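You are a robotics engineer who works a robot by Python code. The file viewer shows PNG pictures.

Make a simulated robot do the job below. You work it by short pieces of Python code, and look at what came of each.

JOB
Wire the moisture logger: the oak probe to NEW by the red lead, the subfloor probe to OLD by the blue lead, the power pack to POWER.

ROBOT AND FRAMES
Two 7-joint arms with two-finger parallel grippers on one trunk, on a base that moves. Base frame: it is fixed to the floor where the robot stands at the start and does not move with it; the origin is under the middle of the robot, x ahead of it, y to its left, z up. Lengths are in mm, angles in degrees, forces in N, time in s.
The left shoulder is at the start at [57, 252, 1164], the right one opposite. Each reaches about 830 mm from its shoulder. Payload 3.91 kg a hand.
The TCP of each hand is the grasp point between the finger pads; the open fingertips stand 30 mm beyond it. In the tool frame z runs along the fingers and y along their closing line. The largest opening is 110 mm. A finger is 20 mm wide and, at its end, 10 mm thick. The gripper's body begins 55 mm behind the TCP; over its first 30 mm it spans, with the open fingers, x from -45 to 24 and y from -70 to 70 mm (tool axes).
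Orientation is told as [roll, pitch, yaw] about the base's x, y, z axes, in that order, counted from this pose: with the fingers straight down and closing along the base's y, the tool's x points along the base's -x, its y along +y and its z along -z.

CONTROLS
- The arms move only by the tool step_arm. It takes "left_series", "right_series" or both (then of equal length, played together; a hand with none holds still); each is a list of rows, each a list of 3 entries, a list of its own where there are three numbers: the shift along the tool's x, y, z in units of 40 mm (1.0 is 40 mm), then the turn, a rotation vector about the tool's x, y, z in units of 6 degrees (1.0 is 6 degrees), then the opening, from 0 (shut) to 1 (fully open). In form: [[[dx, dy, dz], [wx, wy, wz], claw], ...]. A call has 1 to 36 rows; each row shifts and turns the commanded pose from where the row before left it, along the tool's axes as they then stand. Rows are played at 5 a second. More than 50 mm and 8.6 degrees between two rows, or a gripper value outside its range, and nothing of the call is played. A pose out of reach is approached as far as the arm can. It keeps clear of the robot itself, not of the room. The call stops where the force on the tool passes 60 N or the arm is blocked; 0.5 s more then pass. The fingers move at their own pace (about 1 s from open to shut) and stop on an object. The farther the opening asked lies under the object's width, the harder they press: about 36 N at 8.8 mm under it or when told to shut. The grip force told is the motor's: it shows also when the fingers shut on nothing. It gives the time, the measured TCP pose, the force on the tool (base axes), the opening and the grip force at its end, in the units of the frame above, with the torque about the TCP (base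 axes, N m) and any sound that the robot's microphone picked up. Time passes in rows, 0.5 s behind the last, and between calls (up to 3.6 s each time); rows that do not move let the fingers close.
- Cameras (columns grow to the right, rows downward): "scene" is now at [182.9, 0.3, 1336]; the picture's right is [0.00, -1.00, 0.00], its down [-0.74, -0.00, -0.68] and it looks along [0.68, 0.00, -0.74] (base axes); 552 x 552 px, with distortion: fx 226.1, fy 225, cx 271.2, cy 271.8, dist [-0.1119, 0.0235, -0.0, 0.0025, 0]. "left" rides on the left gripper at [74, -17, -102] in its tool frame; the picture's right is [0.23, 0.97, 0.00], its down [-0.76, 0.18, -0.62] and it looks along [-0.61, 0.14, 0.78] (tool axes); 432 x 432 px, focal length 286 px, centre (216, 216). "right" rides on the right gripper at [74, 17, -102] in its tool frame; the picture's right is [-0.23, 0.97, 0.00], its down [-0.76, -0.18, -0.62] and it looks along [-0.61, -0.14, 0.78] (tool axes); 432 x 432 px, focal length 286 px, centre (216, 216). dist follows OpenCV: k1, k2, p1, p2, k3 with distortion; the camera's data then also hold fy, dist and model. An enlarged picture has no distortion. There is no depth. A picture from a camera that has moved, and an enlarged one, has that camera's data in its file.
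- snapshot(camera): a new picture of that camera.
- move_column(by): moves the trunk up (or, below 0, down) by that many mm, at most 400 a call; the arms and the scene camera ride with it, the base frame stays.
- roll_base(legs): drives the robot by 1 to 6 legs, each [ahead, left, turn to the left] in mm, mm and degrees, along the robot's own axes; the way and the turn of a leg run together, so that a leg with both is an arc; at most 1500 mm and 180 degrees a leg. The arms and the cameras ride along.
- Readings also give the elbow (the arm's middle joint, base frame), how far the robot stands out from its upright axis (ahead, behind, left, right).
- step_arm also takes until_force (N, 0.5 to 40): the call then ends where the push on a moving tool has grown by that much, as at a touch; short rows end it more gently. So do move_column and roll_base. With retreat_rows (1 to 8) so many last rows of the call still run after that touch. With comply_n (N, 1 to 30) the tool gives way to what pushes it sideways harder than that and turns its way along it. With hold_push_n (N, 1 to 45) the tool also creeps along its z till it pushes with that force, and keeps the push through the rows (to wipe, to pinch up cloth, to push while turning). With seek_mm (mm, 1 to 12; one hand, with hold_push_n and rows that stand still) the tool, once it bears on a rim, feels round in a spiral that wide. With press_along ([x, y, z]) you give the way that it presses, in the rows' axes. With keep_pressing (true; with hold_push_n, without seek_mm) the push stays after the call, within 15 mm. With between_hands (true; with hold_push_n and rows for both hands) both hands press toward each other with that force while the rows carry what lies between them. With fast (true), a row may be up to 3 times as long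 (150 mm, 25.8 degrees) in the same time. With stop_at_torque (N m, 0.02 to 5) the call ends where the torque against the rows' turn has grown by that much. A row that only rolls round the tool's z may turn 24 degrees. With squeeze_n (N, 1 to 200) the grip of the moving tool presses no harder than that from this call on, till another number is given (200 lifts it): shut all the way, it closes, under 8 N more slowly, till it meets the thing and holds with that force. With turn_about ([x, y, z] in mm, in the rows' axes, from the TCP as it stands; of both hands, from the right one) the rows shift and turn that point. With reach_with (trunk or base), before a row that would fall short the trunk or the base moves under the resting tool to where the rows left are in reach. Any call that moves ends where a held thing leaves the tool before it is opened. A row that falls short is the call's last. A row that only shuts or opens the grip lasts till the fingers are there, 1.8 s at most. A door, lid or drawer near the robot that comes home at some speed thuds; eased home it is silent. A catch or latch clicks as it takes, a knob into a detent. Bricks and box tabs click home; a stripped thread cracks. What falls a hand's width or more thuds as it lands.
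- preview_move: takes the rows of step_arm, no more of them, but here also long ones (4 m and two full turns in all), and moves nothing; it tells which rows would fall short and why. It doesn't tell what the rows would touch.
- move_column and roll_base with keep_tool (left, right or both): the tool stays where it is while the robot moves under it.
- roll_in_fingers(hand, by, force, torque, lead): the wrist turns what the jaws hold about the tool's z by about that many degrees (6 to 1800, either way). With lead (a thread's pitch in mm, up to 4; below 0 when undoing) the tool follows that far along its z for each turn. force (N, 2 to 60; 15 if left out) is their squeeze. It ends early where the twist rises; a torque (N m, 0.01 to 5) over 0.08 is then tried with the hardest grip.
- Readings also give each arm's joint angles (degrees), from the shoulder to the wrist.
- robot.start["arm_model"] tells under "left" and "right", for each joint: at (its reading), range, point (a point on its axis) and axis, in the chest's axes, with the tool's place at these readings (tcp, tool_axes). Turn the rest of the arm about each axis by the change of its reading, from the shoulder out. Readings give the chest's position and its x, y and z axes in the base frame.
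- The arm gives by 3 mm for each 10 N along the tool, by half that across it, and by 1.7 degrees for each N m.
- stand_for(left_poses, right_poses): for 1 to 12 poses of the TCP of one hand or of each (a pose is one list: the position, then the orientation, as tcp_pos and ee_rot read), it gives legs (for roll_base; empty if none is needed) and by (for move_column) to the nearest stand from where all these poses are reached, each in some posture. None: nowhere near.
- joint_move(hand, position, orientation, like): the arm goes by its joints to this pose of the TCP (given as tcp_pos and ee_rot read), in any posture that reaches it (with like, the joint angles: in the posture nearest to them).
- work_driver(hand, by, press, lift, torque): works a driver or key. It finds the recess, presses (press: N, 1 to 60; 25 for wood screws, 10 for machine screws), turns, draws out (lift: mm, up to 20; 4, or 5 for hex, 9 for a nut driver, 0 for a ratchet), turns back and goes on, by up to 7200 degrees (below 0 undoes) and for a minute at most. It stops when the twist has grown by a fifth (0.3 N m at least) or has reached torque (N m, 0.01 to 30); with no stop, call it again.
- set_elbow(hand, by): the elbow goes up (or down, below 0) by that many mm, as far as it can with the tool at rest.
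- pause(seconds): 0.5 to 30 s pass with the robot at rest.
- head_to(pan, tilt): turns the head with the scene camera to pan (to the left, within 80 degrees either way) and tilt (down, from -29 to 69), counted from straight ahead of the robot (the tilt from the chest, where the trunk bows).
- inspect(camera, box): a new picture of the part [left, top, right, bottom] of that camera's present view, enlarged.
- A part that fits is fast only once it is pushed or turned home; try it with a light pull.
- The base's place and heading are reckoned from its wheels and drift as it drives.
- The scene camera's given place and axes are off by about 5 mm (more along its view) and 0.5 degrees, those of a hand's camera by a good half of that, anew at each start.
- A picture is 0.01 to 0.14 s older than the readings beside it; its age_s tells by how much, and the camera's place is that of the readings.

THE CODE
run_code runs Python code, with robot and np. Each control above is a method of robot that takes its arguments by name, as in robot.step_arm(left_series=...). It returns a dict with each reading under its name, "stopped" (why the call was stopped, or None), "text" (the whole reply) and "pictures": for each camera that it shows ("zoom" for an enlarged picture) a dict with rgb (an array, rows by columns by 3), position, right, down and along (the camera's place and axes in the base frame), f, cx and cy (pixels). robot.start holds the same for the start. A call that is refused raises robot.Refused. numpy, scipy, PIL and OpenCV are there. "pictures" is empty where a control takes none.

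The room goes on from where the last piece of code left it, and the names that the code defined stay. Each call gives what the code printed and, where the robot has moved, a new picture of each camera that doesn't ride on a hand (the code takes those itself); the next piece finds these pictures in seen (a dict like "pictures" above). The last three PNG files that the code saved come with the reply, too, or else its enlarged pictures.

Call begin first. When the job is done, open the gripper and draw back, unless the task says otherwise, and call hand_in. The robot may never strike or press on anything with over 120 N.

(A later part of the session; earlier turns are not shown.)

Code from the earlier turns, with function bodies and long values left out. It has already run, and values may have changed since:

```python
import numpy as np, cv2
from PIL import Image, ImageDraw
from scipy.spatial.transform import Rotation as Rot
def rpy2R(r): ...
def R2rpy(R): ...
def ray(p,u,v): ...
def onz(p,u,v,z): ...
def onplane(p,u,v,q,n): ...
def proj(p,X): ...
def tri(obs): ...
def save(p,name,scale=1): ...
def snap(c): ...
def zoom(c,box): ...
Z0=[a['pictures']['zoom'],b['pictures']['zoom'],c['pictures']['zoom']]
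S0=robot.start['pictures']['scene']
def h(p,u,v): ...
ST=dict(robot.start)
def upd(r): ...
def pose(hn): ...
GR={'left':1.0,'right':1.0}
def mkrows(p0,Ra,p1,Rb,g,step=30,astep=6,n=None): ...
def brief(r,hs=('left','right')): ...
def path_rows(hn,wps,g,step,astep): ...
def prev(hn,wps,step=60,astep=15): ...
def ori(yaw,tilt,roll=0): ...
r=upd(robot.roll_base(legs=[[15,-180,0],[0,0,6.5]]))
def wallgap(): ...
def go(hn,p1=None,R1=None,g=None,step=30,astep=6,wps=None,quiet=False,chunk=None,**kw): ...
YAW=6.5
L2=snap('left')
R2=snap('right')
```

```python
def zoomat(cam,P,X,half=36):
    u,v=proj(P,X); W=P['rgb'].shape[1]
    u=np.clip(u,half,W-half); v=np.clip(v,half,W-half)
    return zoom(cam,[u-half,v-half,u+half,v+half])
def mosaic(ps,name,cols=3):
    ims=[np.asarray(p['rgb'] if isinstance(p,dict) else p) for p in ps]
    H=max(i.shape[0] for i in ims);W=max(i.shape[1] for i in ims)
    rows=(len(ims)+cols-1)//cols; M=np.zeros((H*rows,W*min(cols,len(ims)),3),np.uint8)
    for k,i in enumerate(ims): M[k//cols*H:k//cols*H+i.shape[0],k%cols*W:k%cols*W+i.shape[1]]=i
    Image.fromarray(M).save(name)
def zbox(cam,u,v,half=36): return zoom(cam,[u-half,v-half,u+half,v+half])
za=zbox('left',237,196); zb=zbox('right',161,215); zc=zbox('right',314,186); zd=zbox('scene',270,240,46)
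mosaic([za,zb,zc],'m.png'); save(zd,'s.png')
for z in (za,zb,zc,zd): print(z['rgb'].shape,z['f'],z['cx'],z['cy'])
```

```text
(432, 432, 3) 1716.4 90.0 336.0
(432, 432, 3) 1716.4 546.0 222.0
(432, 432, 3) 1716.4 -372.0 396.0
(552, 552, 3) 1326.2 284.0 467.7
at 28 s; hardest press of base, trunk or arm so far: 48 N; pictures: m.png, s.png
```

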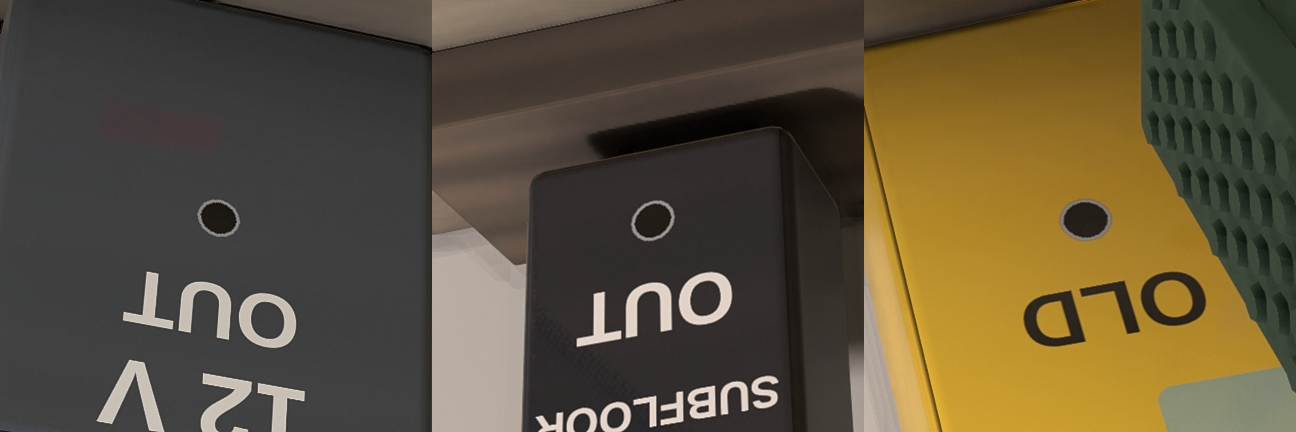

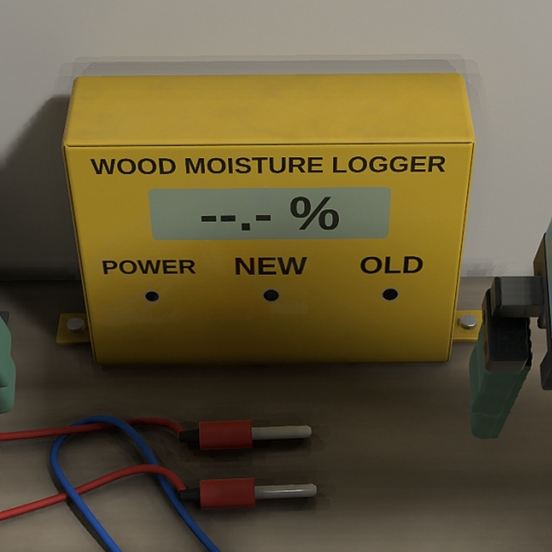

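```python
from scipy import ndimage as ndi
from scipy.optimize import least_squares
def detect(z,X,rad=3.3,n=None,search=70,uv0=None):
    n=np.array([np.cos(np.radians(YAW)),np.sin(np.radians(YAW)),0]) if n is None else n
    e1=np.cross([0,0,1.],n); e2=np.array([0,0,1.])
    c=proj(z,X); A=np.stack([proj(z,X+e1)-c,proj(z,X+e2)-c],1); Ai=np.linalg.inv(A)
    if uv0 is not None: c=np.array(uv0,float)
    g=np.asarray(z['rgb']).astype(np.float32); gb=g.min(2)*0.7+g.mean(2)*0.3
    best=None
    for r in rad*np.array([0.8,0.9,1,1.1,1.2]):
        k=int(np.abs(A).sum(1).max()*(r+1.5))+2
        yy,xx=np.mgrid[-k:k+1,-k:k+1]; rr=np.hypot(Ai[0,0]*xx+Ai[0,1]*yy,Ai[1,0]*xx+Ai[1,1]*yy)
        a=((rr<r)&(rr>r-0.8)).astype(np.float32); b=((rr>r)&(rr<r+0.45)).astype(np.float32)
        T=b/b.sum()-a/a.sum()
        s=cv2.filter2D(np.log(gb+15),-1,T)
        Y,Xx=np.mgrid[:s.shape[0],:s.shape[1]]; s=np.where(np.hypot(Xx-c[0],Y-c[1])<search,s,-9)
        i=np.unravel_index(s.argmax(),s.shape)
        if best is None or s[i]>best[0]: best=(s[i],r,i,s)
    sc,r,(iy,ix),s=best
    def sub(a,b,c): return 0.5*(a-c)/(a-2*b+c) if min(a,c)>-8 else 0
    try: u=ix+sub(s[iy,ix-1],s[iy,ix],s[iy,ix+1]); v=iy+sub(s[iy-1,ix],s[iy,ix],s[iy+1,ix])
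    except IndexError: u,v=ix,iy
    return u,v,float(sc),r
def mark(z,pts,col=(0,255,0),s=4):
    im=np.ascontiguousarray(np.asarray(z['rgb'] if isinstance(z,dict) else z).copy())
    for u,v in pts:
        cv2.drawMarker(im,(int(round(u)),int(round(v))),col,cv2.MARKER_CROSS,2*s,1)
    return im
print(tri([(zc,221.5,219),(zd,390,294)]), tri([(zd,271,295),h(L2,63,313)]))
print(tri([(Z0[1],441.5,223),(zb,221,220)]),tri([(Z0[0],357,245),(za,218,217)]))
SK={'oak':np.array([669.5,267.6,897]),'12v':tri([(Z0[0],357,245),(za,218,217)])[0],'NEW':tri([(zd,271,295),h(L2,63,313)])[0],'OLD':tri([(zc,221.5,219),(zd,390,294)])[0],'sub':tri([(Z0[1],441.5,223),(zb,221,220)])[0]}
SK['POWER']=2*SK['NEW']-SK['OLD']
print(SK)
print(detect(za,SK['12v'],2.8),detect(zb,SK['sub']),detect(zc,SK['OLD']),[detect(zd,SK[k],search=25) for k in('POWER','NEW','OLD')])
```

```text
(array([ 706.19, -150.03,  910.56]), array([1.49, 1.49])) (array([711.77, -89.44, 896.47]), array([0.9, 0.9]))
(array([ 725.35, -316.  ,  912.07]), array([0.11, 0.11])) (array([678.59, 117.53, 902.79]), array([1.62, 1.62]))
{'oak': array([669.5, 267.6, 897. ]), '12v': array([678.59, 117.53, 902.79]), 'NEW': array([711.77, -89.44, 896.47]), 'OLD': array([ 706.19, -150.03,  910.56]), 'sub': array([ 725.35, -316.  ,  912.07]), 'POWER': array([717.34, -28.85, 882.37])}
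(np.float64(218.2665608227253), np.float64(217.68816956877708), 1.1719837188720703, np.float64(3.08)) (np.float64(220.48281049728394), np.float64(220.2726536989212), 1.0038529634475708, np.float64(3.63)) (np.float64(221.17501738667488), np.float64(219.4501922428608), 0.8633553385734558, np.float64(3.63)) [(np.float64(151.66297483444214), np.float64(295.9789635222405), 0.8475243449211121, np.float64(3.3)), (np.float64(270.73933282494545), np.float64(294.95385687053204), 0.8327388167381287, np.float64(3.63)), (np.float64(389.7314587533474), np.float64(293.9572248533368), 1.0377228260040283, np.float64(3.63))]
at 28 s; hardest press of base, trunk or arm so far: 48 N; pictures: none, as the robot has not moved
```

```python
SK['POWER']=np.array([701,-32,903.]); SK['NEW']=np.array([707,-90,903.]); SK['OLD']=np.array([714,-150,903.]); SK['sub']=np.array([728,-316,905.])
RAD={k:(2.95 if k in('12v','POWER') else 3.45) for k in SK}
OBS=[]; VIEWS=[]
def collect(cam,names=None,half=36):
    P=snap(cam); VIEWS.append((cam,P)); ims=[]
    for k in (names or SK):
        X=SK[k]
        if (X-P['position'])@P['along']<30: continue
        u,v=proj(P,X); W=P['rgb'].shape[1]
        if not(8<u<W-8 and 8<v<W-8): continue
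        if cam!='scene' and v>(222+u*0.16 if cam=='left' else 298-u*0.135): continue
        z=zoomat(cam,P,X,half if cam!='scene' else 46)
        d=detect(z,X,RAD[k],search=80 if cam!='scene' else 30)
        ok=d[2]>0.55
        if ok: OBS.append(dict(cam=cam,k=k,z={a:b for a,b in z.items() if a!='rgb'},u=d[0],v=d[1],s=d[2],view=len(VIEWS)-1))
        im=mark(z,[d[:2]],(0,255,0) if ok else (255,0,0))
        im=cv2.getRectSubPix(im,(160,160),(float(d[0]),float(d[1])))
        cv2.putText(im,'%d %s %.2f'%(len(OBS)-1 if ok else -1,k,d[2]),(2,12),0,0.45,(255,255,255),1); ims.append(im)
    return ims
ims=collect('left')+collect('right')+collect('scene')
go('right',[560,-360,1000],ori(25,25)); ims+=collect('right')
for p,o in [([520,-40,960],ori(YAW,35)),([600,-20,1080],ori(-15,5)),([600,140,1080],ori(20,5)),([540,200,960],ori(YAW,30))]:
    go('left',p,o); ims+=collect('left')
mosaic(ims,'m.png',7); save(VIEWS[-1][1],'l.png',2)
```

```text
t=28.9 stopped=None
 right p=[559.5, -361.5, 997.9] rot=[-0.1, -24.8, 25.2] F=[0.2, -0.1, -0.7] T=[-0.03, 0.01, 0.01] w=109.8 gf=0.0
    q=[133.6, 55.8, -113.0, 116.7, 79.1, -61.0, 45.9] elb=[332.8, -658.9, 1220.7]
 extra {"right joints allow a turn about the tool's z of": [120.0, -220.0], 'hardest press of base, trunk or arm so far': '48 N', 'stops so far': 1}
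t=30.7 stopped=None
 left p=[519.0, -39.4, 961.0] rot=[-0.4, -35.3, 7.0] F=[-0.2, -0.8, -1.0] T=[-0.01, -0.01, -0.01] w=110.0 gf=0.0
    q=[117.4, 27.5, -102.6, 115.2, -127.9, 79.2, -85.3] elb=[334.0, 242.8, 1176.1]
 extra {"left joints allow a turn about the tool's z of": [110.0, -300.0], 'hardest press of base, trunk or arm so far': '48 N', 'stops so far': 1}
   wall gap 196
t=32.7 stopped=None
 left p=[598.4, -21.5, 1077.6] rot=[0.4, -4.7, -15.3] F=[0.0, -0.7, -0.7] T=[-0.01, -0.04, 0.0] w=110.0 gf=0.2
    q=[125.7, 16.5, -91.3, 69.1, -82.9, 92.1, -149.3] elb=[351.1, 183.1, 1229.3]
 extra {"left joints allow a turn about the tool's z of": [20.0, -340.0], 'hardest press of base, trunk or arm so far': '48 N', 'stops so far': 1}
   wall gap 258
t=34.4 stopped=None
 left p=[602.3, 139.1, 1081.2] rot=[-0.1, -4.7, 20.0] F=[0.1, -0.3, -0.8] T=[0.0, 0.0, -0.01] w=110.0 gf=0.0
    q=[126.4, 32.5, -92.6, 69.9, -85.1, 94.4, -129.5] elb=[312.6, 266.3, 1227.1]
 extra {"left joints allow a turn about the tool's z of": [40.0, -300.0], 'hardest press of base, trunk or arm so far': '48 N', 'stops so far': 1}
   wall gap 171
t=35.7 stopped=None
 left p=[539.6, 199.3, 960.2] rot=[0.2, -30.4, 6.3] F=[-0.7, 0.0, -0.1] T=[-0.01, 0.0, 0.02] w=110.0 gf=0.0
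    q=[118.3, 60.0, -101.0, 109.7, -116.2, 63.6, -123.2] elb=[199.8, 372.2, 1164.9]
 extra {"left joints allow a turn about the tool's z of": [50.0, -340.0], 'hardest press of base, trunk or arm so far': '48 N', 'stops so far': 1}
   wall gap 52
at 36 s; hardest press of base, trunk or arm so far: 48 N; pictures: scene, m.png, l.png
```

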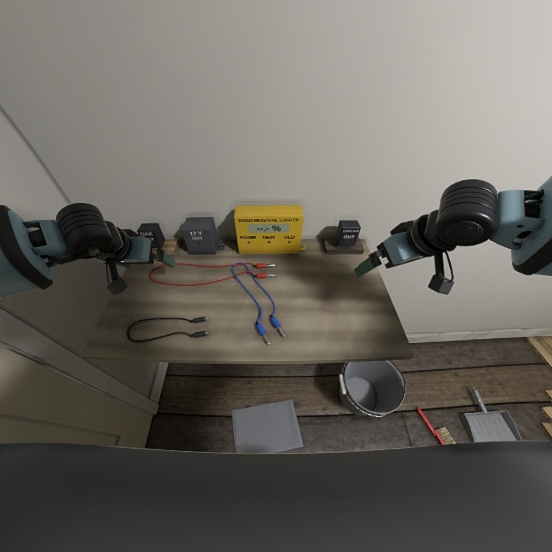

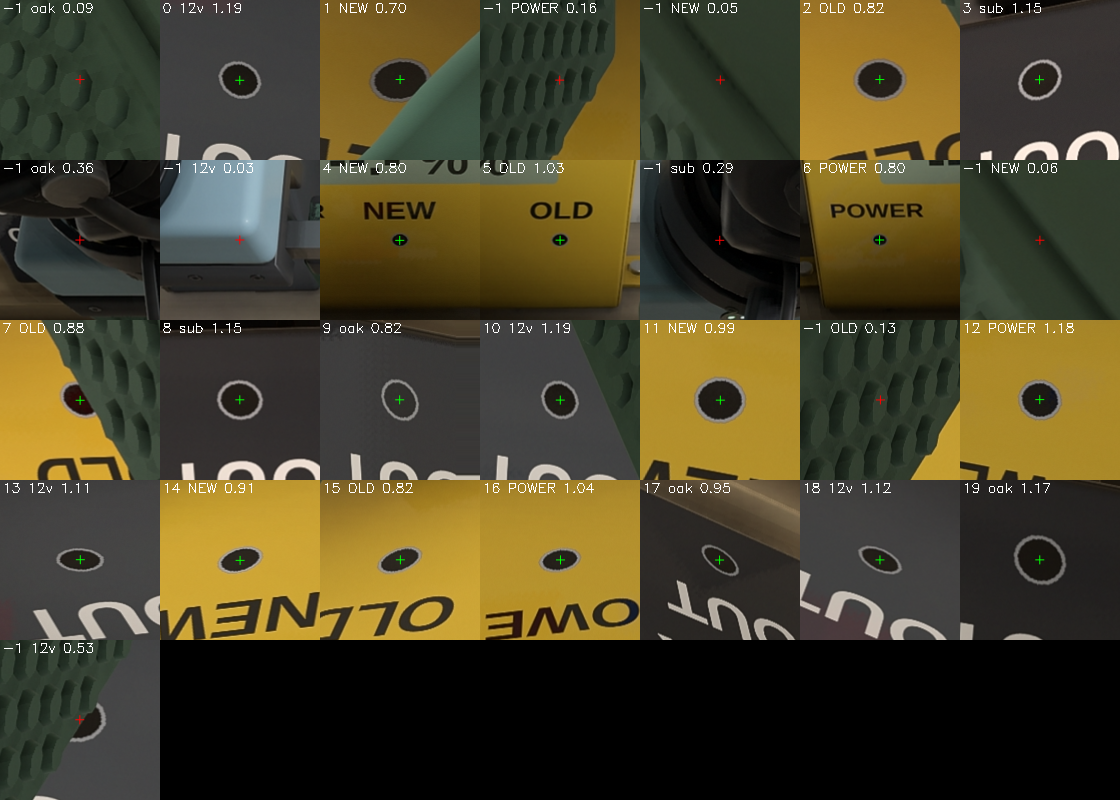

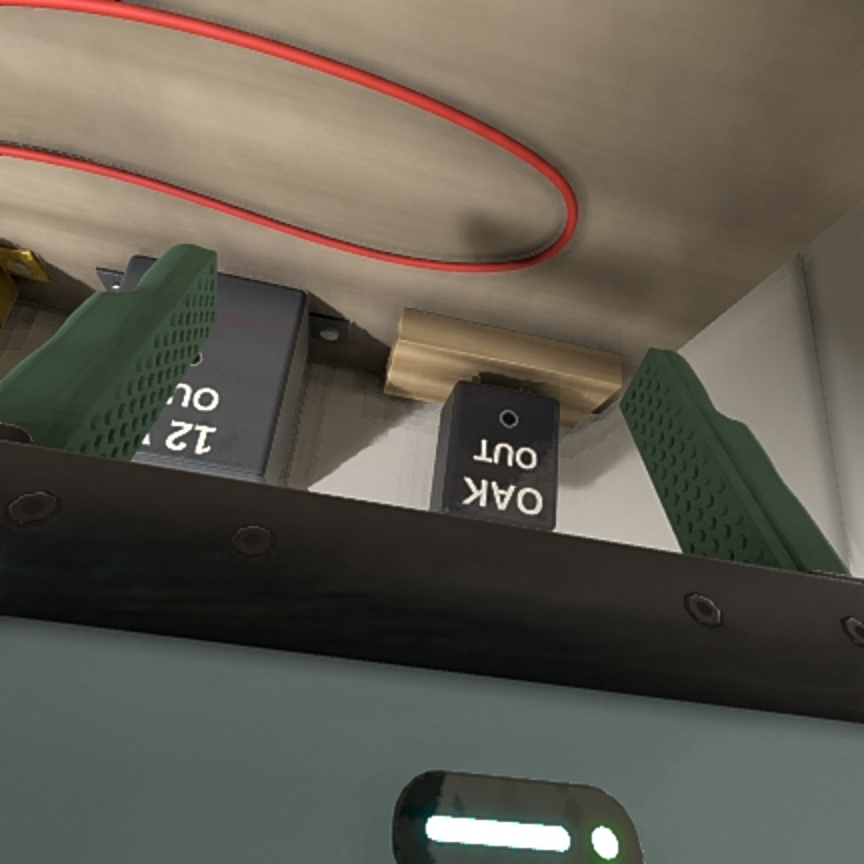

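```python
go('left',[580,120,1020],ori(-10,20)); ims=collect('left')
for p,o in [([630,-290,1080],ori(0,5)),([620,-160,1080],ori(20,5)),([530,-130,960],ori(YAW,35)),([560,-220,960],ori(-25,30)),([540,-300,1000],ori(35,25))]:
    go('right',p,o,quiet=True); ims+=collect('right')
ims+=collect('scene')
mosaic(ims,'m.png',7)
def camcorr(z,c):
    B=np.stack([z['right'],z['down'],z['along']],1).astype(float)
    B2=B@Rot.from_rotvec(c[3:6],degrees=True).as_matrix()
    q=dict(z); q['position']=np.array(z['position'])+B@c[:3]; q['right'],q['down'],q['along']=B2.T
    return q
CAL={c:np.zeros(6) for c in('left','right','scene')}
def bundle(skip=()):
    ks=list(SK); cs=list(CAL); ob=[o for i,o in enumerate(OBS) if i not in skip]
    def unpack(x): return {k:x[3*i:3*i+3] for i,k in enumerate(ks)},{c:x[3*len(ks)+6*i:3*len(ks)+6*i+6] for i,c in enumerate(cs)}
    def res(x,pr=True):
        S,C=unpack(x); r=[]
        for o in ob:
            z=camcorr(o['z'],C[o['cam']]); d=(S[o['k']]-z['position'])@z['along']
            r+=list((proj(z,S[o['k']])-[o['u'],o['v']])*d/z['f']/(0.4 if o['cam']!='scene' else 0.8))
        if pr:
            for c in cs: r+=list(C[c]/(np.array([2,2,3,.3,.3,.3]) if c!='scene' else np.array([4,4,6,.5,.5,.5])))
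        return np.array(r)
    x0=np.concatenate([SK[k] for k in ks]+[CAL[c] for c in cs])
    s=least_squares(res,x0,loss='soft_l1'); S,C=unpack(s.x); r=res(s.x,False).reshape(-1,2)*0.4
    for o,e in zip(ob,r): print(o['view'],o['cam'],o['k'],e,end=' | ')
    print('\nrms',np.sqrt((r**2).mean())); print(S); print(C); return S,C
S,C=bundle()
```

```text
t=37.5 stopped=None
 left p=[579.5, 120.2, 1019.6] rot=[-0.2, -19.9, -10.1] F=[0.5, 0.4, 0.5] T=[0.02, 0.03, 0.02] w=110.0 gf=0.1
    q=[123.6, 44.6, -96.8, 94.6, -94.5, 72.4, -145.6] elb=[270.9, 319.9, 1200.5]
 extra {"left joints allow a turn about the tool's z of": [20.0, -320.0], 'hardest press of base, trunk or arm so far': '48 N', 'stops so far': 1}
   wall gap 112
0 left 12v [ 1.19 -0.04] | 0 left NEW [1.63 0.35] | 1 right OLD [ 0.27 -1.26] | 1 right sub [ 0.31 -1.15] | 2 scene NEW [0.07 0.17] | 2 scene OLD [-0.03  0.13] | 2 scene POWER [-0.07  0.22] | 3 right OLD [ 0.45 -0.  ] | 3 right sub [ 0.23 -0.47] | 4 left oak [-0.45  0.11] | 4 left 12v [-0.62  0.1 ] | 4 left NEW [-0.85  0.53] | 4 left POWER [-0.75  0.18] | 5 left 12v [0.4  0.06] | 5 left NEW [0.3  0.13] | 5 left OLD [0.46 0.05] | 5 left POWER [ 0.1  -0.12] | 6 left oak [-0.05 -0.1 ] | 6 left 12v [-0.37  0.13] | 7 left oak [0.06 0.11] | 8 left oak [ 0.29 -0.76] | 8 left 12v [-0.15 -1.04] | 8 left NEW [-0.23 -1.24] | 9 right OLD [-0.1   1.12] | 9 right sub [0.17 0.9 ] | 10 right OLD [-0.3   0.14] | 10 right sub [-0.95 -0.06] | 10 right POWER [-0.16  0.78] | 11 right NEW [-0.15 -0.11] | 11 right OLD [-0.22  0.08] | 11 right POWER [ 0.11 -0.19] | 12 right OLD [-1.13  0.13] | 12 right sub [-0.16  0.02] | 13 right NEW [ 0.03 -0.09] | 13 right OLD [ 0.45 -0.03] | 13 right sub [-0.08  0.21] | 13 right POWER [ 0.2  -0.15] | 14 scene oak [ 0.01 -0.36] | 14 scene NEW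 [0.12 0.02] | 14 scene OLD [ 0.01 -0.05] | 14 scene sub [-0.03 -0.31] | 14 scene POWER [-0.08  0.06] | 
rms 0.48626503659668685
{'oak': array([668.82, 269.34, 901.02]), '12v': array([686.42, 120.38, 900.39]), 'NEW': array([710.94, -88.88, 899.93]), 'OLD': array([ 717.39, -148.39,  900.37]), 'sub': array([ 738.4 , -321.63,  900.64]), 'POWER': array([703.73, -29.07, 899.89])}
{'left': array([-0.64,  1.46,  0.78, -0.25, -0.39,  0.  ]), 'right': array([-2.61, -0.8 ,  0.85,  0.34,  0.01, -0.21]), 'scene': array([-0.13, -0.47,  0.27,  0.09, -0.09,  0.57])}
at 49 s; hardest press of base, trunk or arm so far: 48 N; pictures: scene, m.png
```

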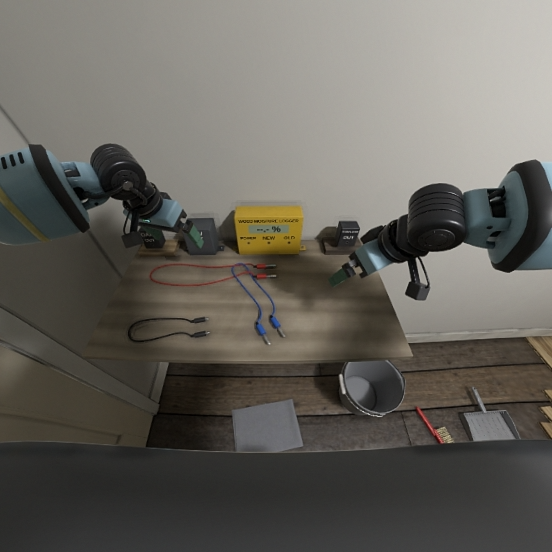

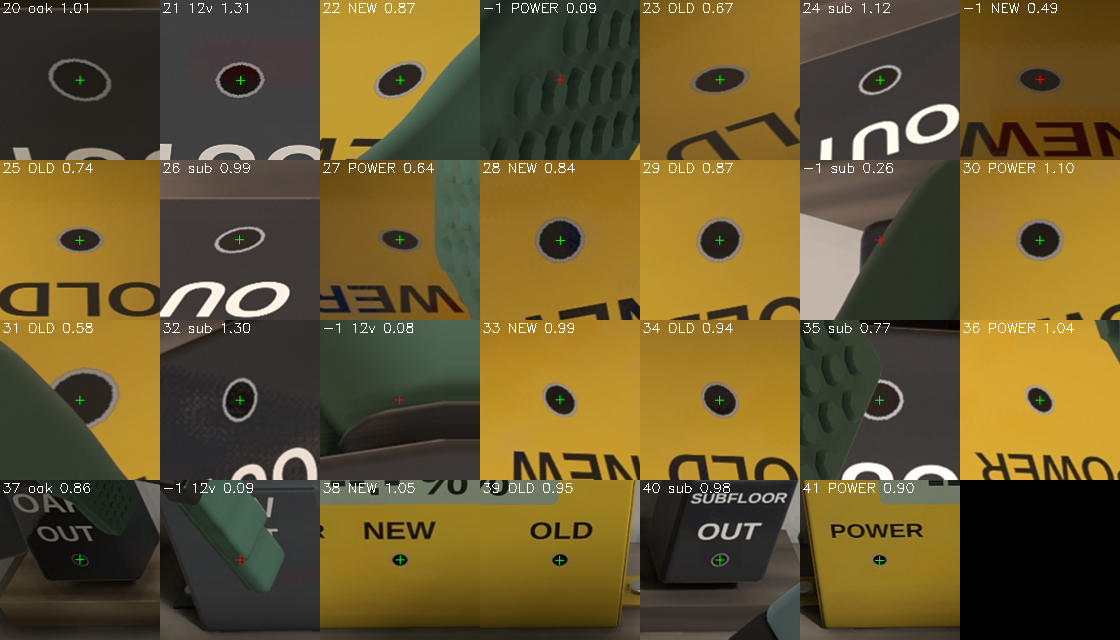

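```python
SK.update(S); CAL.update(C); YAW=6.7
def cz(cam,z): return camcorr(z,CAL[cam])
def look(cam,X,half=None):
    P=cz(cam,snap(cam)); return cz(cam,zoomat(cam,P,np.array(X,float),half or (46 if cam=='scene' else 50)))
go('left',[520,40,1000],ori(-35,10),quiet=True); go('right',[520,-230,1000],ori(35,10),quiet=True); upd(robot.pause(seconds=1))
a=look('left',[635,-85,860],60); b=look('right',[635,-85,860],60); c=look('scene',[635,-85,860]); d=look('scene',[440,-120,860]);e=look('scene',[440,45,860])
mosaic([a,b],'m.png'); save(c,'c.png'); mosaic([d,e],'d.png')
```

```text
at 52 s; hardest press of base, trunk or arm so far: 48 N; pictures: scene, m.png, c.png, d.png
```

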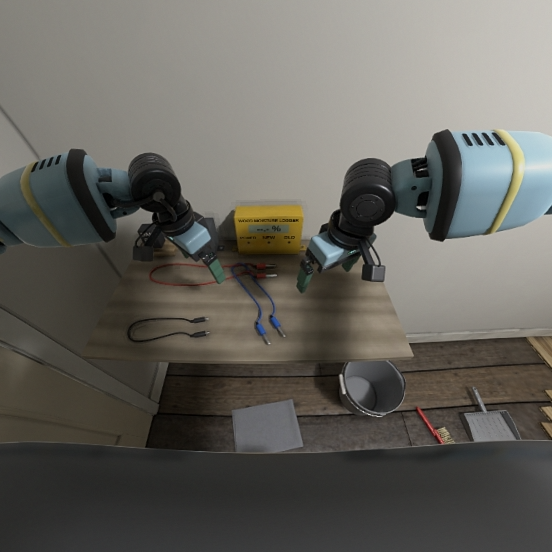

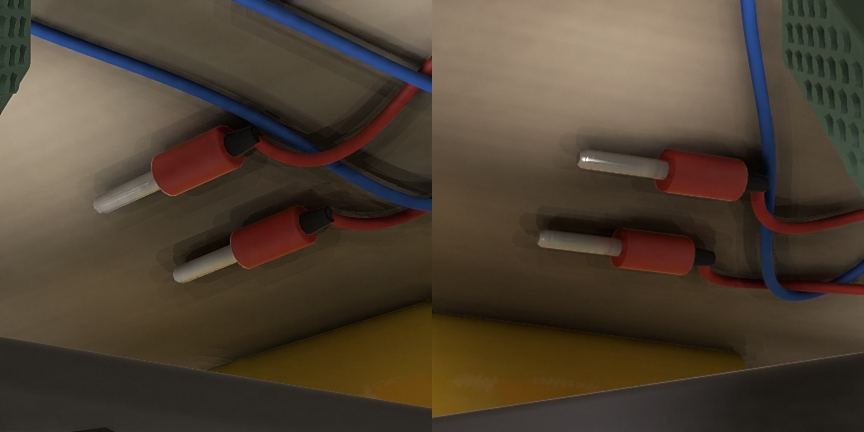

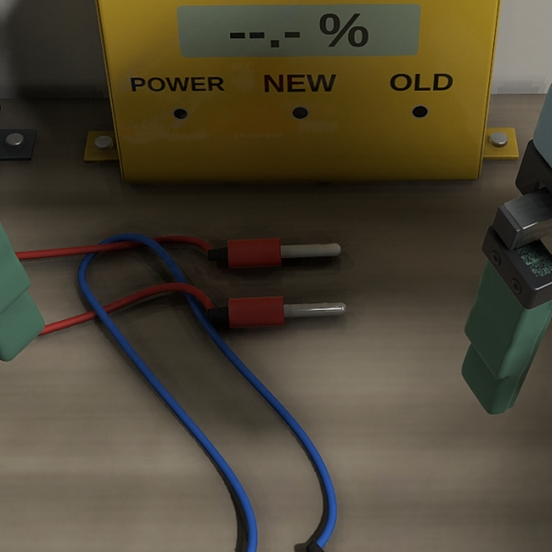

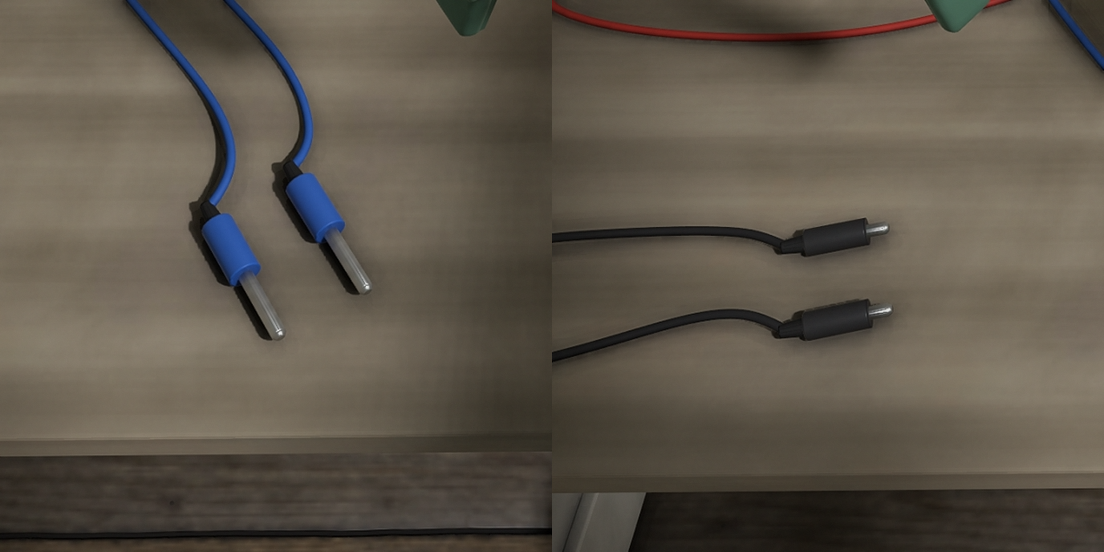

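```python
rn_tip=tri([(a,96,208),(b,578-432,158),(c,345,309)]); rn_rear=tri([(a,257,136),(b,768-432,181),(c,210,316)])
rf_tip=tri([(a,175,276),(b,538-432,239),(c,341,249)]); rf_rear=tri([(a,331,213),(b,715-432,258),(c,211,255)])
print(rn_tip,rn_rear,rf_tip,rf_rear,sep='\n')
zc0=857.5
for n,(u,v) in {'rn front':(283,310),'rn back':(229,313),'rn e1':(256,297),'rn e2':(256,326),'rf front':(280,252),'rf back':(228,254),'pin1':(310,303),'pin2':(310,317)}.items(): print(n,onz(c,u,v,zc0))
for n,(u,v) in {'b1 tip':(281,339),'b1 front':(246,276),'b1 back':(216,222),'b1 rear':(207,205),'b2 tip':(368,293),'b2 front':(331,233),'b2 back':(299,182),'b2 rear':(288,164)}.items(): print(n,onz(d,u,v,zc0))
for n,(u,v) in {'kN tip':(891,309),'kN front':(870,313),'kN back':(803,326),'kN rear':(779,330),'kF tip':(888,228),'kF front':(868,231),'kF back':(803,243),'kF rear':(781,247)}.items(): print(n,onz(e,u-552,v,856))
U=np.array([np.cos(np.radians(YAW)),np.sin(np.radians(YAW)),0]); V=np.array([-U[1],U[0],0]); Zv=np.array([0,0,1.])
zd2=cz('scene',zd)
for n,(u,v) in {'TL':(64,145),'TR':(474,143),'BL':(93,364),'BR':(450,362)}.items(): print(n,onplane(zd2,u,v,SK['NEW'],U))
print('top back',onz(zd2,270,74,onplane(zd2,64,145,SK['NEW'],U)[2]))
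```

```text
(array([ 618.83, -120.86,  859.38]), array([0.3 , 0.37, 0.68]))
(array([608.37, -56.49, 858.59]), array([1.41, 0.98, 1.22]))
(array([ 657.14, -114.68,  859.8 ]), array([0.26, 0.47, 0.47]))
(array([646.75, -50.09, 858.96]), array([0.86, 1.02, 1.51]))
rn front [615.86 -91.4  857.5 ]
rn back [611.27 -66.08 857.5 ]
rn e1 [622.79 -77.42 857.5 ]
rn e2 [604.52 -80.02 857.5 ]
rf front [653.87 -85.02 857.5 ]
rf back [649.8  -59.55 857.5 ]
pin1 [ 621.66 -103.69  857.5 ]
pin2 [ 612.8  -104.71  857.5 ]
b1 tip [ 412.   -125.55  857.5 ]
b1 front [ 436.28 -108.77  857.5 ]
b1 back [458.52 -93.41 857.5 ]
b1 rear [465.84 -88.55 857.5 ]
b2 tip [ 434.32 -157.18  857.5 ]
b2 front [ 458.63 -140.44  857.5 ]
b2 back [ 480.63 -125.03  857.5 ]
b2 rear [ 488.73 -119.49  857.5 ]
kN tip [425.77  18.75 856.  ]
kN front [423.11  26.81 856.  ]
kN back [414.58  52.25 856.  ]
kN rear [411.83  61.38 856.  ]
kF tip [462.53  31.46 856.  ]
kF front [460.17  39.61 856.  ]
kF back [451.5   65.53 856.  ]
kF rear [448.63  74.24 856.  ]
TL [700.11   3.33 989.77]
TR [ 721.91 -182.25  988.82]
BL [699.85   5.55 853.87]
BR [ 721.97 -182.78  853.03]
top back [769.41 -82.91 989.77]
at 52 s; hardest press of base, trunk or arm so far: 48 N; pictures: none, as the robot has not moved
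```

```python
AM=robot.start['arm_model']
def fk(hn,q,full=False):
    m=AM[hn]; P=[np.array(p,float) for p in m['point']]+[np.array(m['tcp'],float)]; A=[np.array(a,float)/np.linalg.norm(a) for a in m['axis']]; T=np.array(m['tool_axes'],float).T
    for i in range(7):
        Rr=Rot.from_rotvec(A[i]*(q[i]-m['at'][i]),degrees=True).as_matrix()
        for j in range(i+1,8): P[j]=P[i]+Rr@(P[j]-P[i])
        for j in range(i+1,7): A[j]=Rr@A[j]
        T=Rr@T
    C=np.array(ST['chest axes']).T; c=np.array(ST['chest position'])
    P=[c+C@p for p in P]
    return (P,C@T) if full else (P[7],C@T)
q=ST['left_joint angles']; P,T=fk('left',q,True); print(q,np.array(P),R2rpy(T),ST['left_tcp_pos'],ST['left_ee_rot'],ST['left_elbow'])
q2=list(q[:4])+[q[4]+180,-q[5],q[6]+180]; p2,T2=fk('left',q2); print(q2,p2,R2rpy(T2))
go('right',[480,-400,1050],ori(20,10),quiet=True)
prev('left',[([560,-20,1120],ori(-45,55))])
go('left',[560,-20,1120],ori(-45,55))
```

```text
[122.9, 38.5, -96.8, 100.8, -87.2, 77.9, -159.2] [[  51.26    8.98 1161.46]
 [  42.98   78.49 1161.46]
 [ 112.35  149.34 1173.14]
 [ 295.74  293.79 1199.51]
 [ 376.55  230.37 1198.24]
 [ 496.37   59.51 1188.49]
 [ 504.27   54.05 1134.33]
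 [ 523.56   40.52 1001.44]] [ -0.06 -10.06 -34.61] [523.2, 39.5, 1000.8] [-0.1, -10.0, -34.5] [298.3, 292.7, 1200.6]
[122.9, 38.5, -96.8, 100.8, 92.8, -77.9, 20.80000000000001] [ 523.48   40.41 1001.53] [ -0.06 -10.06 -34.6 ]
4 rows: every row is in reach
t=56.2 stopped=None
 left p=[559.0, -21.9, 1118.8] rot=[-0.3, -55.0, -45.2] F=[-0.9, 0.9, 0.6] T=[-0.02, -0.03, -0.01] w=110.0 gf=0.0
    q=[117.0, 47.1, -82.3, 110.7, -98.4, 44.9, -163.1] elb=[262.6, 328.8, 1177.4]
 extra {"left joints allow a turn about the tool's z of": [10.0, -340.0], 'hardest press of base, trunk or arm so far': '48 N', 'stops so far': 1}
   wall gap 102
at 56 s; hardest press of base, trunk or arm so far: 48 N; pictures: scene
```

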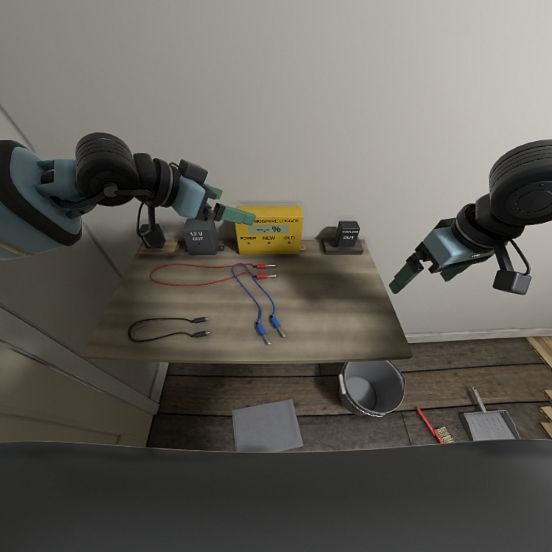

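```python
q=ST['left_joint angles']; q2=list(q[:4])+[q[4]+180,-q[5],q[6]+180]
r=upd(robot.joint_move(hand='left',position=ST['left_tcp_pos'],orientation=ST['left_ee_rot'],like=q2)); brief(r,('left',)); print(wallgap())
```

```text
t=61.3 stopped=None
 left p=[558.9, -21.4, 1117.9] rot=[-0.6, -54.9, -44.9] F=[-0.2, 0.1, 0.6] T=[0.0, 0.02, 0.01] w=110.0 gf=0.1
    q=[114.0, 46.7, -79.0, 110.6, 80.6, -46.8, 16.5] elb=[262.7, 327.5, 1172.9]
 extra {'hardest press of base, trunk or arm so far': '48 N', 'stops so far': 1}
103.65179999999998
at 61 s; hardest press of base, trunk or arm so far: 48 N; pictures: scene
```

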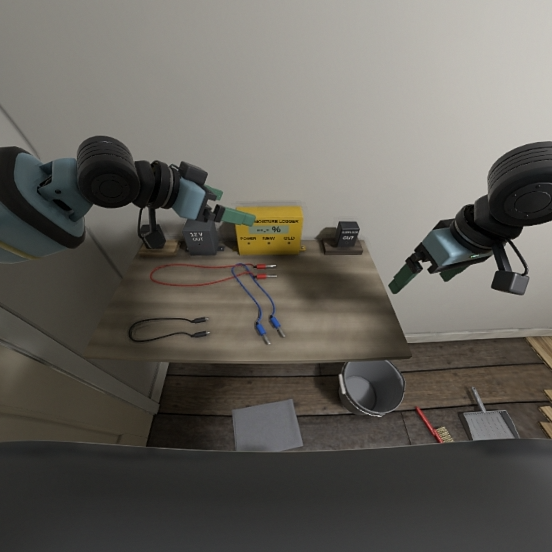

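```python
def tcpfor(X,R,zc=28): return np.array(X,float)-zc*R[:,2]
go('left',[540,70,1010],ori(-60,25))
RN=ori(-80.7,25); XN=np.array([613.9,-78.5,859.2])
RI=ori(YAW,25)
prev('left',[(tcpfor(XN+[0,0,60],RN),RN),(tcpfor(XN,RN),RN),(tcpfor(XN+[0,0,60],RN),RN),(tcpfor(SK['oak']-80*U,RI),RI),(tcpfor(SK['oak']-13*U,RI),RI)])
prev('left',[(tcpfor(SK['NEW']-80*U,RI),RI),(tcpfor(SK['NEW']-13*U,RI),RI)])
RB=ori(34.5,0); XB1=np.array([446.5,-101.3,859.2])
prev('right',[(tcpfor(XB1+[0,0,60],RB),RB),(tcpfor(XB1,RB),RB),(tcpfor(XB1+[0,0,80],RB),RB),(tcpfor([645,-205,925],RB),ori(90,0))])
prev('right',[(tcpfor(SK['OLD']-80*U,RI),RI),(tcpfor(SK['OLD']-13*U,RI),RI),(tcpfor(SK['sub']-80*U,RI),RI),(tcpfor(SK['sub']-13*U,RI),RI)])
go('right',tcpfor(XB1+[0,0,50],RB),RB,g=32/110)
upd(robot.pause(seconds=0.5))
a=look('right',XB1,70); d=look('scene',XB1+[0,0,20]); mosaic([a,d],'m.png')
```

```text
t=63.1 stopped=None
 left p=[541.4, 70.4, 1010.9] rot=[0.3, -25.1, -60.2] F=[-0.1, 0.9, 0.3] T=[-0.01, -0.01, 0.02] w=110.0 gf=0.1
    q=[113.7, 47.6, -86.8, 98.5, 97.2, -68.9, -17.0] elb=[260.2, 332.2, 1167.5]
 extra {"left joints allow a turn about the tool's z of": [150.0, -190.0], 'hardest press of base, trunk or arm so far': '48 N', 'stops so far': 1}
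   wall gap 99
13 rows: every row is in reach
7 rows: every row is in reach
13 rows: every row is in reach
14 rows: every row is in reach
t=65.8 stopped=None
 right p=[446.7, -100.1, 936.3] rot=[-0.2, 0.0, 34.1] F=[-0.2, 0.0, 0.6] T=[-0.06, 0.04, -0.01] w=32.1 gf=0.1
    q=[127.1, 6.0, -111.2, 96.0, 101.5, -69.6, 58.2] elb=[426.7, -387.8, 1226.6]
 extra {"right joints allow a turn about the tool's z of": [130.0, -230.0], 'hardest press of base, trunk or arm so far': '48 N', 'stops so far': 1}
at 66 s; hardest press of base, trunk or arm so far: 48 N; pictures: scene, m.png
```

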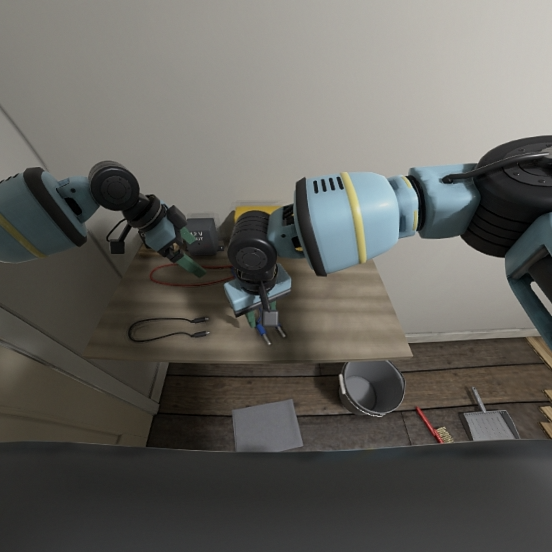

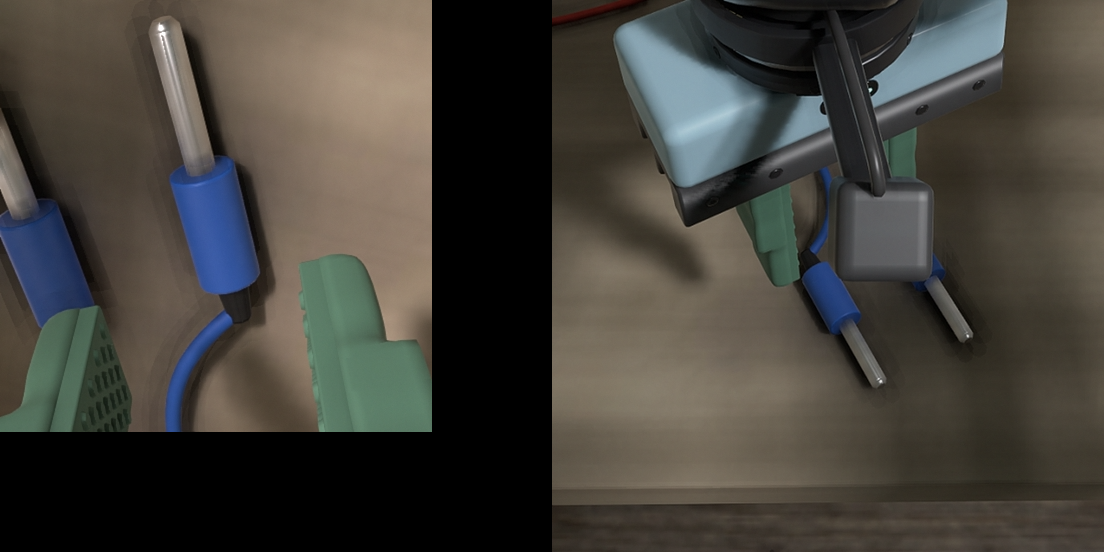

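```python
JACK=dict(pin=30,pr=3.175,body=26,br=7,boot=10,tr=4); DC=dict(pin=9.5,pr=2.75,body=27,br=6,boot=10,tr=3.5)
def draw_plug(z,sh,dr,M=JACK,im=None,col=(0,255,0),sc=1):
    if im is None:
        im=np.ascontiguousarray(np.asarray(z['rgb']).copy())
        if sc!=1: im=cv2.resize(im,None,fx=sc,fy=sc,interpolation=cv2.INTER_CUBIC)
    dr=np.array(dr,float);dr/=np.linalg.norm(dr); e1=np.cross(dr,[0,0,1.]);e1/=np.linalg.norm(e1);e2=np.cross(dr,e1)
    t=np.linspace(0,2*np.pi,40)
    for s0,s1,r in[(0,M['pin'],M['pr']),(-M['body'],0,M['br'])]:
        P=[(proj(z,sh+s*dr+r*(np.cos(k)*e1+np.sin(k)*e2))+.5)*sc-.5 for s in(s0,s1) for k in t]
        H=cv2.convexHull((np.array(P)*16).astype(np.int32)); cv2.polylines(im,[H],True,col,1,cv2.LINE_AA,4)
    return im
tp,er=tri([(a,164,18),(d,882-552,386)]); rr,er2=tri([(a,241,320),(d,806-552,252)]); print(tp,er,rr,er2)
tp=onz(a,164,20,859.3); rr=onz(a,241,318,859.3); print(tp,rr,np.linalg.norm(tp-rr)); dr=(tp-rr)/np.linalg.norm(tp-rr); print(np.degrees(np.arctan2(dr[1],dr[0])))
sh=tp-29.5*dr; XB1=sh-13*dr; print(XB1)
mosaic([draw_plug(a,sh,dr),draw_plug(d,sh,dr)],'m.png')
go('right',tcpfor(XB1+[0,0,12],RB),RB)
r=go('right',tcpfor(XB1+[0,0,-10],RB),RB,step=2,until_force=3)
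```

```text
[ 417.21 -124.39  846.45] [0.85 0.85] [463.72 -88.5  864.58] [1.33 1.33]
[ 414.59 -123.78  859.3 ] [467.35 -86.8  859.3 ] 64.43525722130377
-144.9735421517443
[449.39 -99.39 859.3 ]
t=67.1 stopped=None
 right p=[448.0, -99.4, 899.5] rot=[-0.1, -0.1, 34.6] F=[0.6, 0.6, -0.3] T=[-0.06, -0.03, -0.01] w=32.1 gf=0.1
    q=[123.1, 5.2, -113.3, 94.4, 97.8, -67.2, 58.0] elb=[433.4, -384.5, 1205.4]
 extra {"right joints allow a turn about the tool's z of": [120.0, -230.0], 'hardest press of base, trunk or arm so far': '48 N', 'stops so far': 1}
t=69.9 stopped=stopped in row 12 (right hand): the force on the tool changed by as much as was asked; the commanded pose now lies on the row's line, as far along as the tool got
 right p=[449.7, -100.4, 880.0] rot=[0.1, 0.4, 34.6] F=[-0.3, 0.1, 0.3] T=[-0.02, -0.02, 0.01] w=32.1 gf=0.0
    q=[120.9, 4.9, -114.2, 92.9, 96.4, -66.3, 57.4] elb=[430.5, -383.9, 1189.2]
 extra {"right joints allow a turn about the tool's z of": [120.0, -230.0], 'hardest press of base, trunk or arm so far': '48 N', 'stops so far': 1, 'stopped in row 12 (right hand)': "the force on the tool changed by as much as was asked; the commanded pose now lies on the row's line, as far along as the tool got"}
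at 70 s; hardest press of base, trunk or arm so far: 48 N; pictures: scene, m.png
```

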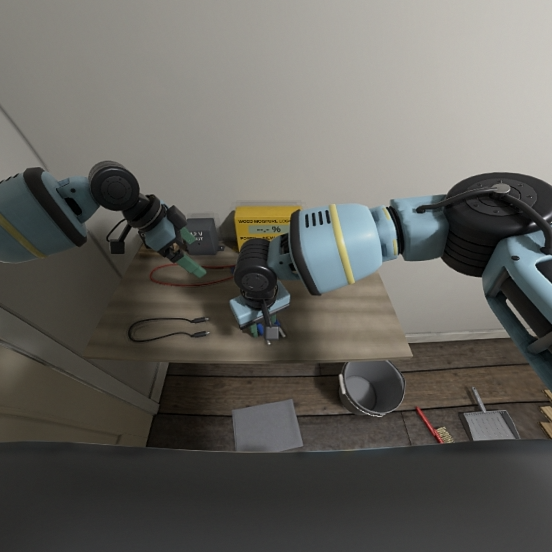

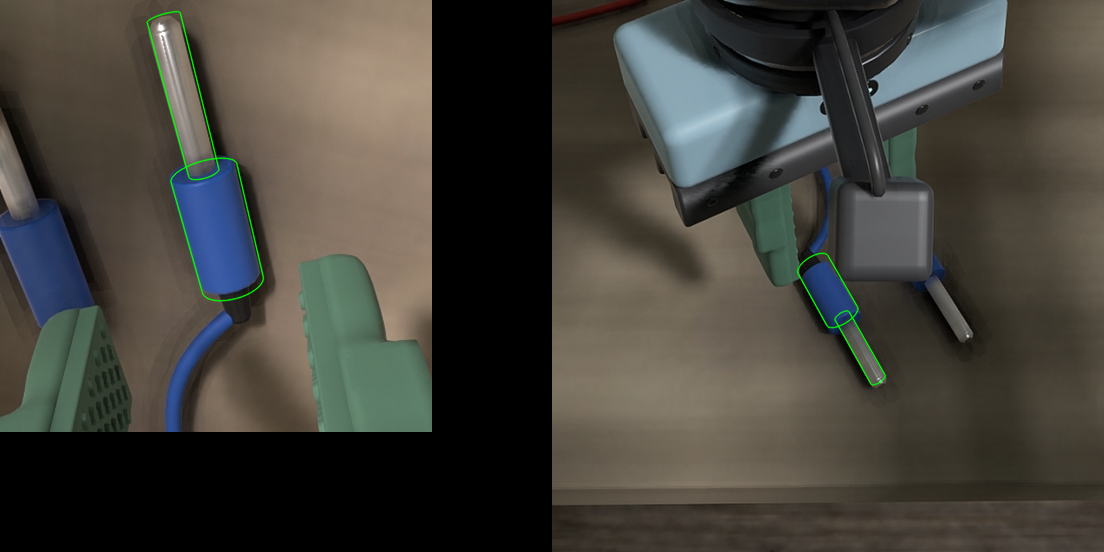

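```python
def grip(hn,g,n=1,**kw):
    GR[hn]=g
    r=upd(robot.step_arm(**{hn+'_series':[[[0,0,0],[0,0,0],float(g)]]*n},**kw)); brief(r,(hn,)); return r
def rel(hn,d,**kw):
    p,R=pose(hn); return go(hn,p+np.array(d,float),None,**kw)
rel('right',[0,0,1.5],quiet=True)
grip('right',0,2)
rel('right',[10,0,50],step=10)
upd(robot.pause(seconds=0.5))
p,R=pose('right'); a=look('right',p+22*R[:,2],70); l=cz('left',snap('left')); mosaic([a,l],'m.png')
```

```text
t=71.4 stopped=None
 right p=[452.1, -100.4, 882.2] rot=[0.1, 0.4, 34.6] F=[1.4, -0.1, 0.0] T=[0.01, -0.01, -0.02] w=12.7 gf=36.1
    q=[121.0, 4.9, -114.1, 92.9, 96.5, -66.4, 57.2] elb=[431.1, -383.6, 1190.5]
 extra {'left_mean force': [0.02, 0.07, 0.12], 'right_mean force': [-0.03, -0.13, 0.31], "right joints allow a turn about the tool's z of": [120.0, -230.0], 'hardest press of base, trunk or arm so far': '48 N', 'stops so far': 1}
t=73.2 stopped=None
 right p=[460.5, -100.0, 931.5] rot=[0.1, 0.4, 34.6] F=[0.4, -0.4, 0.9] T=[0.01, -0.01, 0.04] w=12.7 gf=35.8
    q=[124.6, 6.4, -109.8, 92.8, 100.5, -71.3, 55.0] elb=[429.0, -391.6, 1216.0]
 extra {"right joints allow a turn about the tool's z of": [120.0, -220.0], 'hardest press of base, trunk or arm so far': '48 N', 'stops so far': 1}
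at 74 s; hardest press of base, trunk or arm so far: 48 N; pictures: scene, m.png
```

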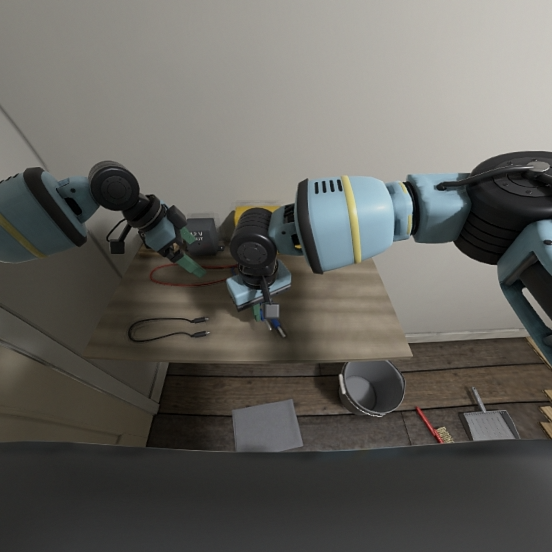

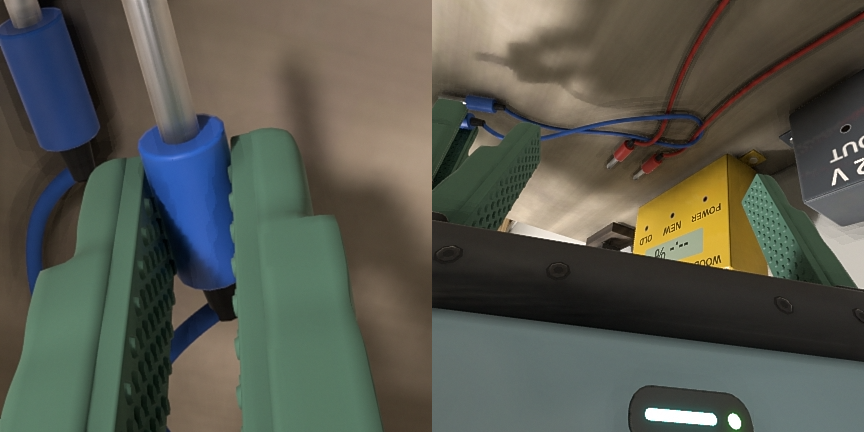

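```python
go('right',wps=[([540,-165,965],ori(60,0)),([640,-205,965],ori(90,0))],step=15,astep=4)
upd(robot.pause(seconds=0.5))
a=look('left',[630,-70,860],80); d=look('scene',[630,-90,860],60); mosaic([a,d],'m.png')
```

```text
t=77.4 stopped=None
 right p=[639.2, -205.5, 966.2] rot=[-0.3, 0.1, 90.2] F=[0.2, 0.4, -0.5] T=[0.01, -0.02, -0.01] w=12.7 gf=36.0
    q=[120.1, 13.5, -104.2, 61.8, 101.1, -81.7, -36.7] elb=[432.3, -432.6, 1194.0]
 extra {"right joints allow a turn about the tool's z of": [210.0, -130.0], 'hardest press of base, trunk or arm so far': '48 N', 'stops so far': 1}
at 78 s; hardest press of base, trunk or arm so far: 48 N; pictures: scene, m.png
```

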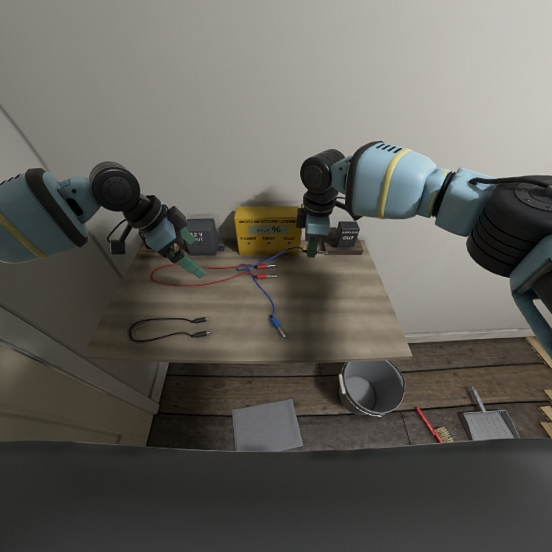

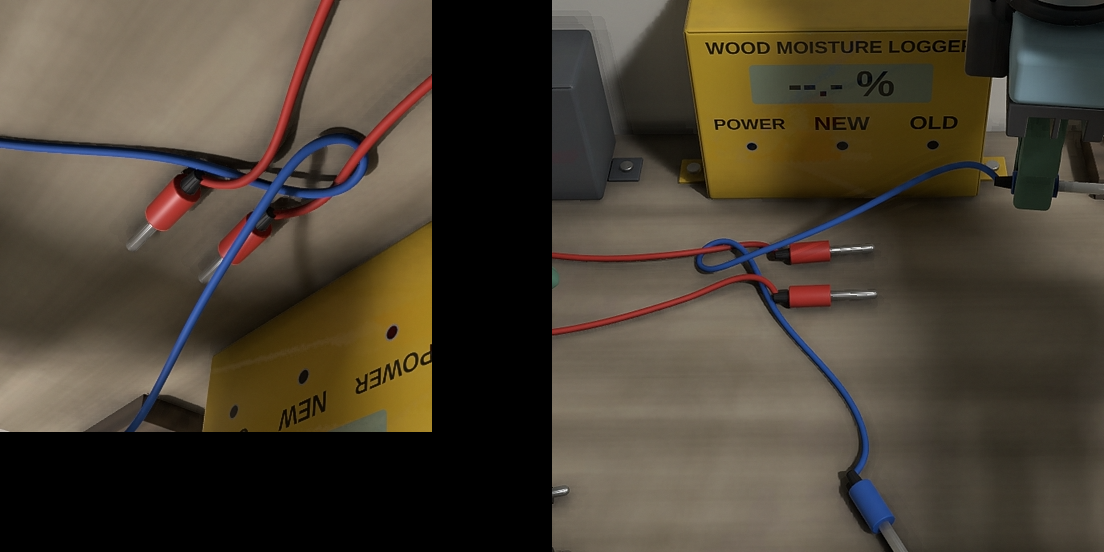

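```python
pl=np.array([(272,200),(240,245),(215,280),(190,325),(165,372),(145,408)],float)
def best_match(p1,poly,p2,uv):
    c=[]
    for i in range(len(poly)-1):
        for t in np.linspace(0,1,20):
            X,e=tri([(p1,*(poly[i]*(1-t)+poly[i+1]*t)),(p2,*uv)]); c.append((e.sum(),X))
    return min(c,key=lambda x:x[0])
for uv in[(780,245),(820,230),(860,210),(900,187)]: print(best_match(a,pl,d,(uv[0]-552,uv[1])))
rel('right',[15,10,-25],step=10)
go('left',tcpfor(XN+[0,0,65],RN),RN,g=30/110,step=20)
upd(robot.pause(seconds=0.5))
a=look('left',XN,70); d=look('scene',XN); mosaic([a,d],'m.png')
```

```text
(np.float64(0.10434925913554396), array([635.29, -58.07, 879.26]))
(np.float64(0.08336460607571182), array([640.26, -83.21, 890.15]))
(np.float64(0.16976189015294096), array([ 645.98, -107.77,  904.58]))
(np.float64(0.0052952257802418735), array([ 650.83, -131.61,  921.45]))
t=79.1 stopped=None
 right p=[655.4, -196.1, 941.1] rot=[-0.4, 0.1, 90.1] F=[-0.3, 0.4, -0.1] T=[-0.07, -0.01, -0.04] w=12.7 gf=35.8
    q=[117.3, 9.2, -105.5, 53.3, 101.5, -79.9, -40.6] elb=[434.8, -406.5, 1179.2]
 extra {"right joints allow a turn about the tool's z of": [220.0, -130.0], 'hardest press of base, trunk or arm so far': '48 N', 'stops so far': 1}
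t=82.1 stopped=None
 left p=[612.0, -68.6, 951.2] rot=[0.0, -25.1, -80.7] F=[-0.2, -0.8, -0.4] T=[0.0, -0.01, -0.02] w=30.6 gf=0.1
    q=[107.6, 19.0, -86.6, 68.2, 100.3, -69.7, -41.5] elb=[354.5, 195.5, 1129.4]
 extra {"left joints allow a turn about the tool's z of": [130.0, -220.0], 'hardest press of base, trunk or arm so far': '48 N', 'stops so far': 1}
   wall gap 246
at 83 s; hardest press of base, trunk or arm so far: 48 N; pictures: scene, m.png
```

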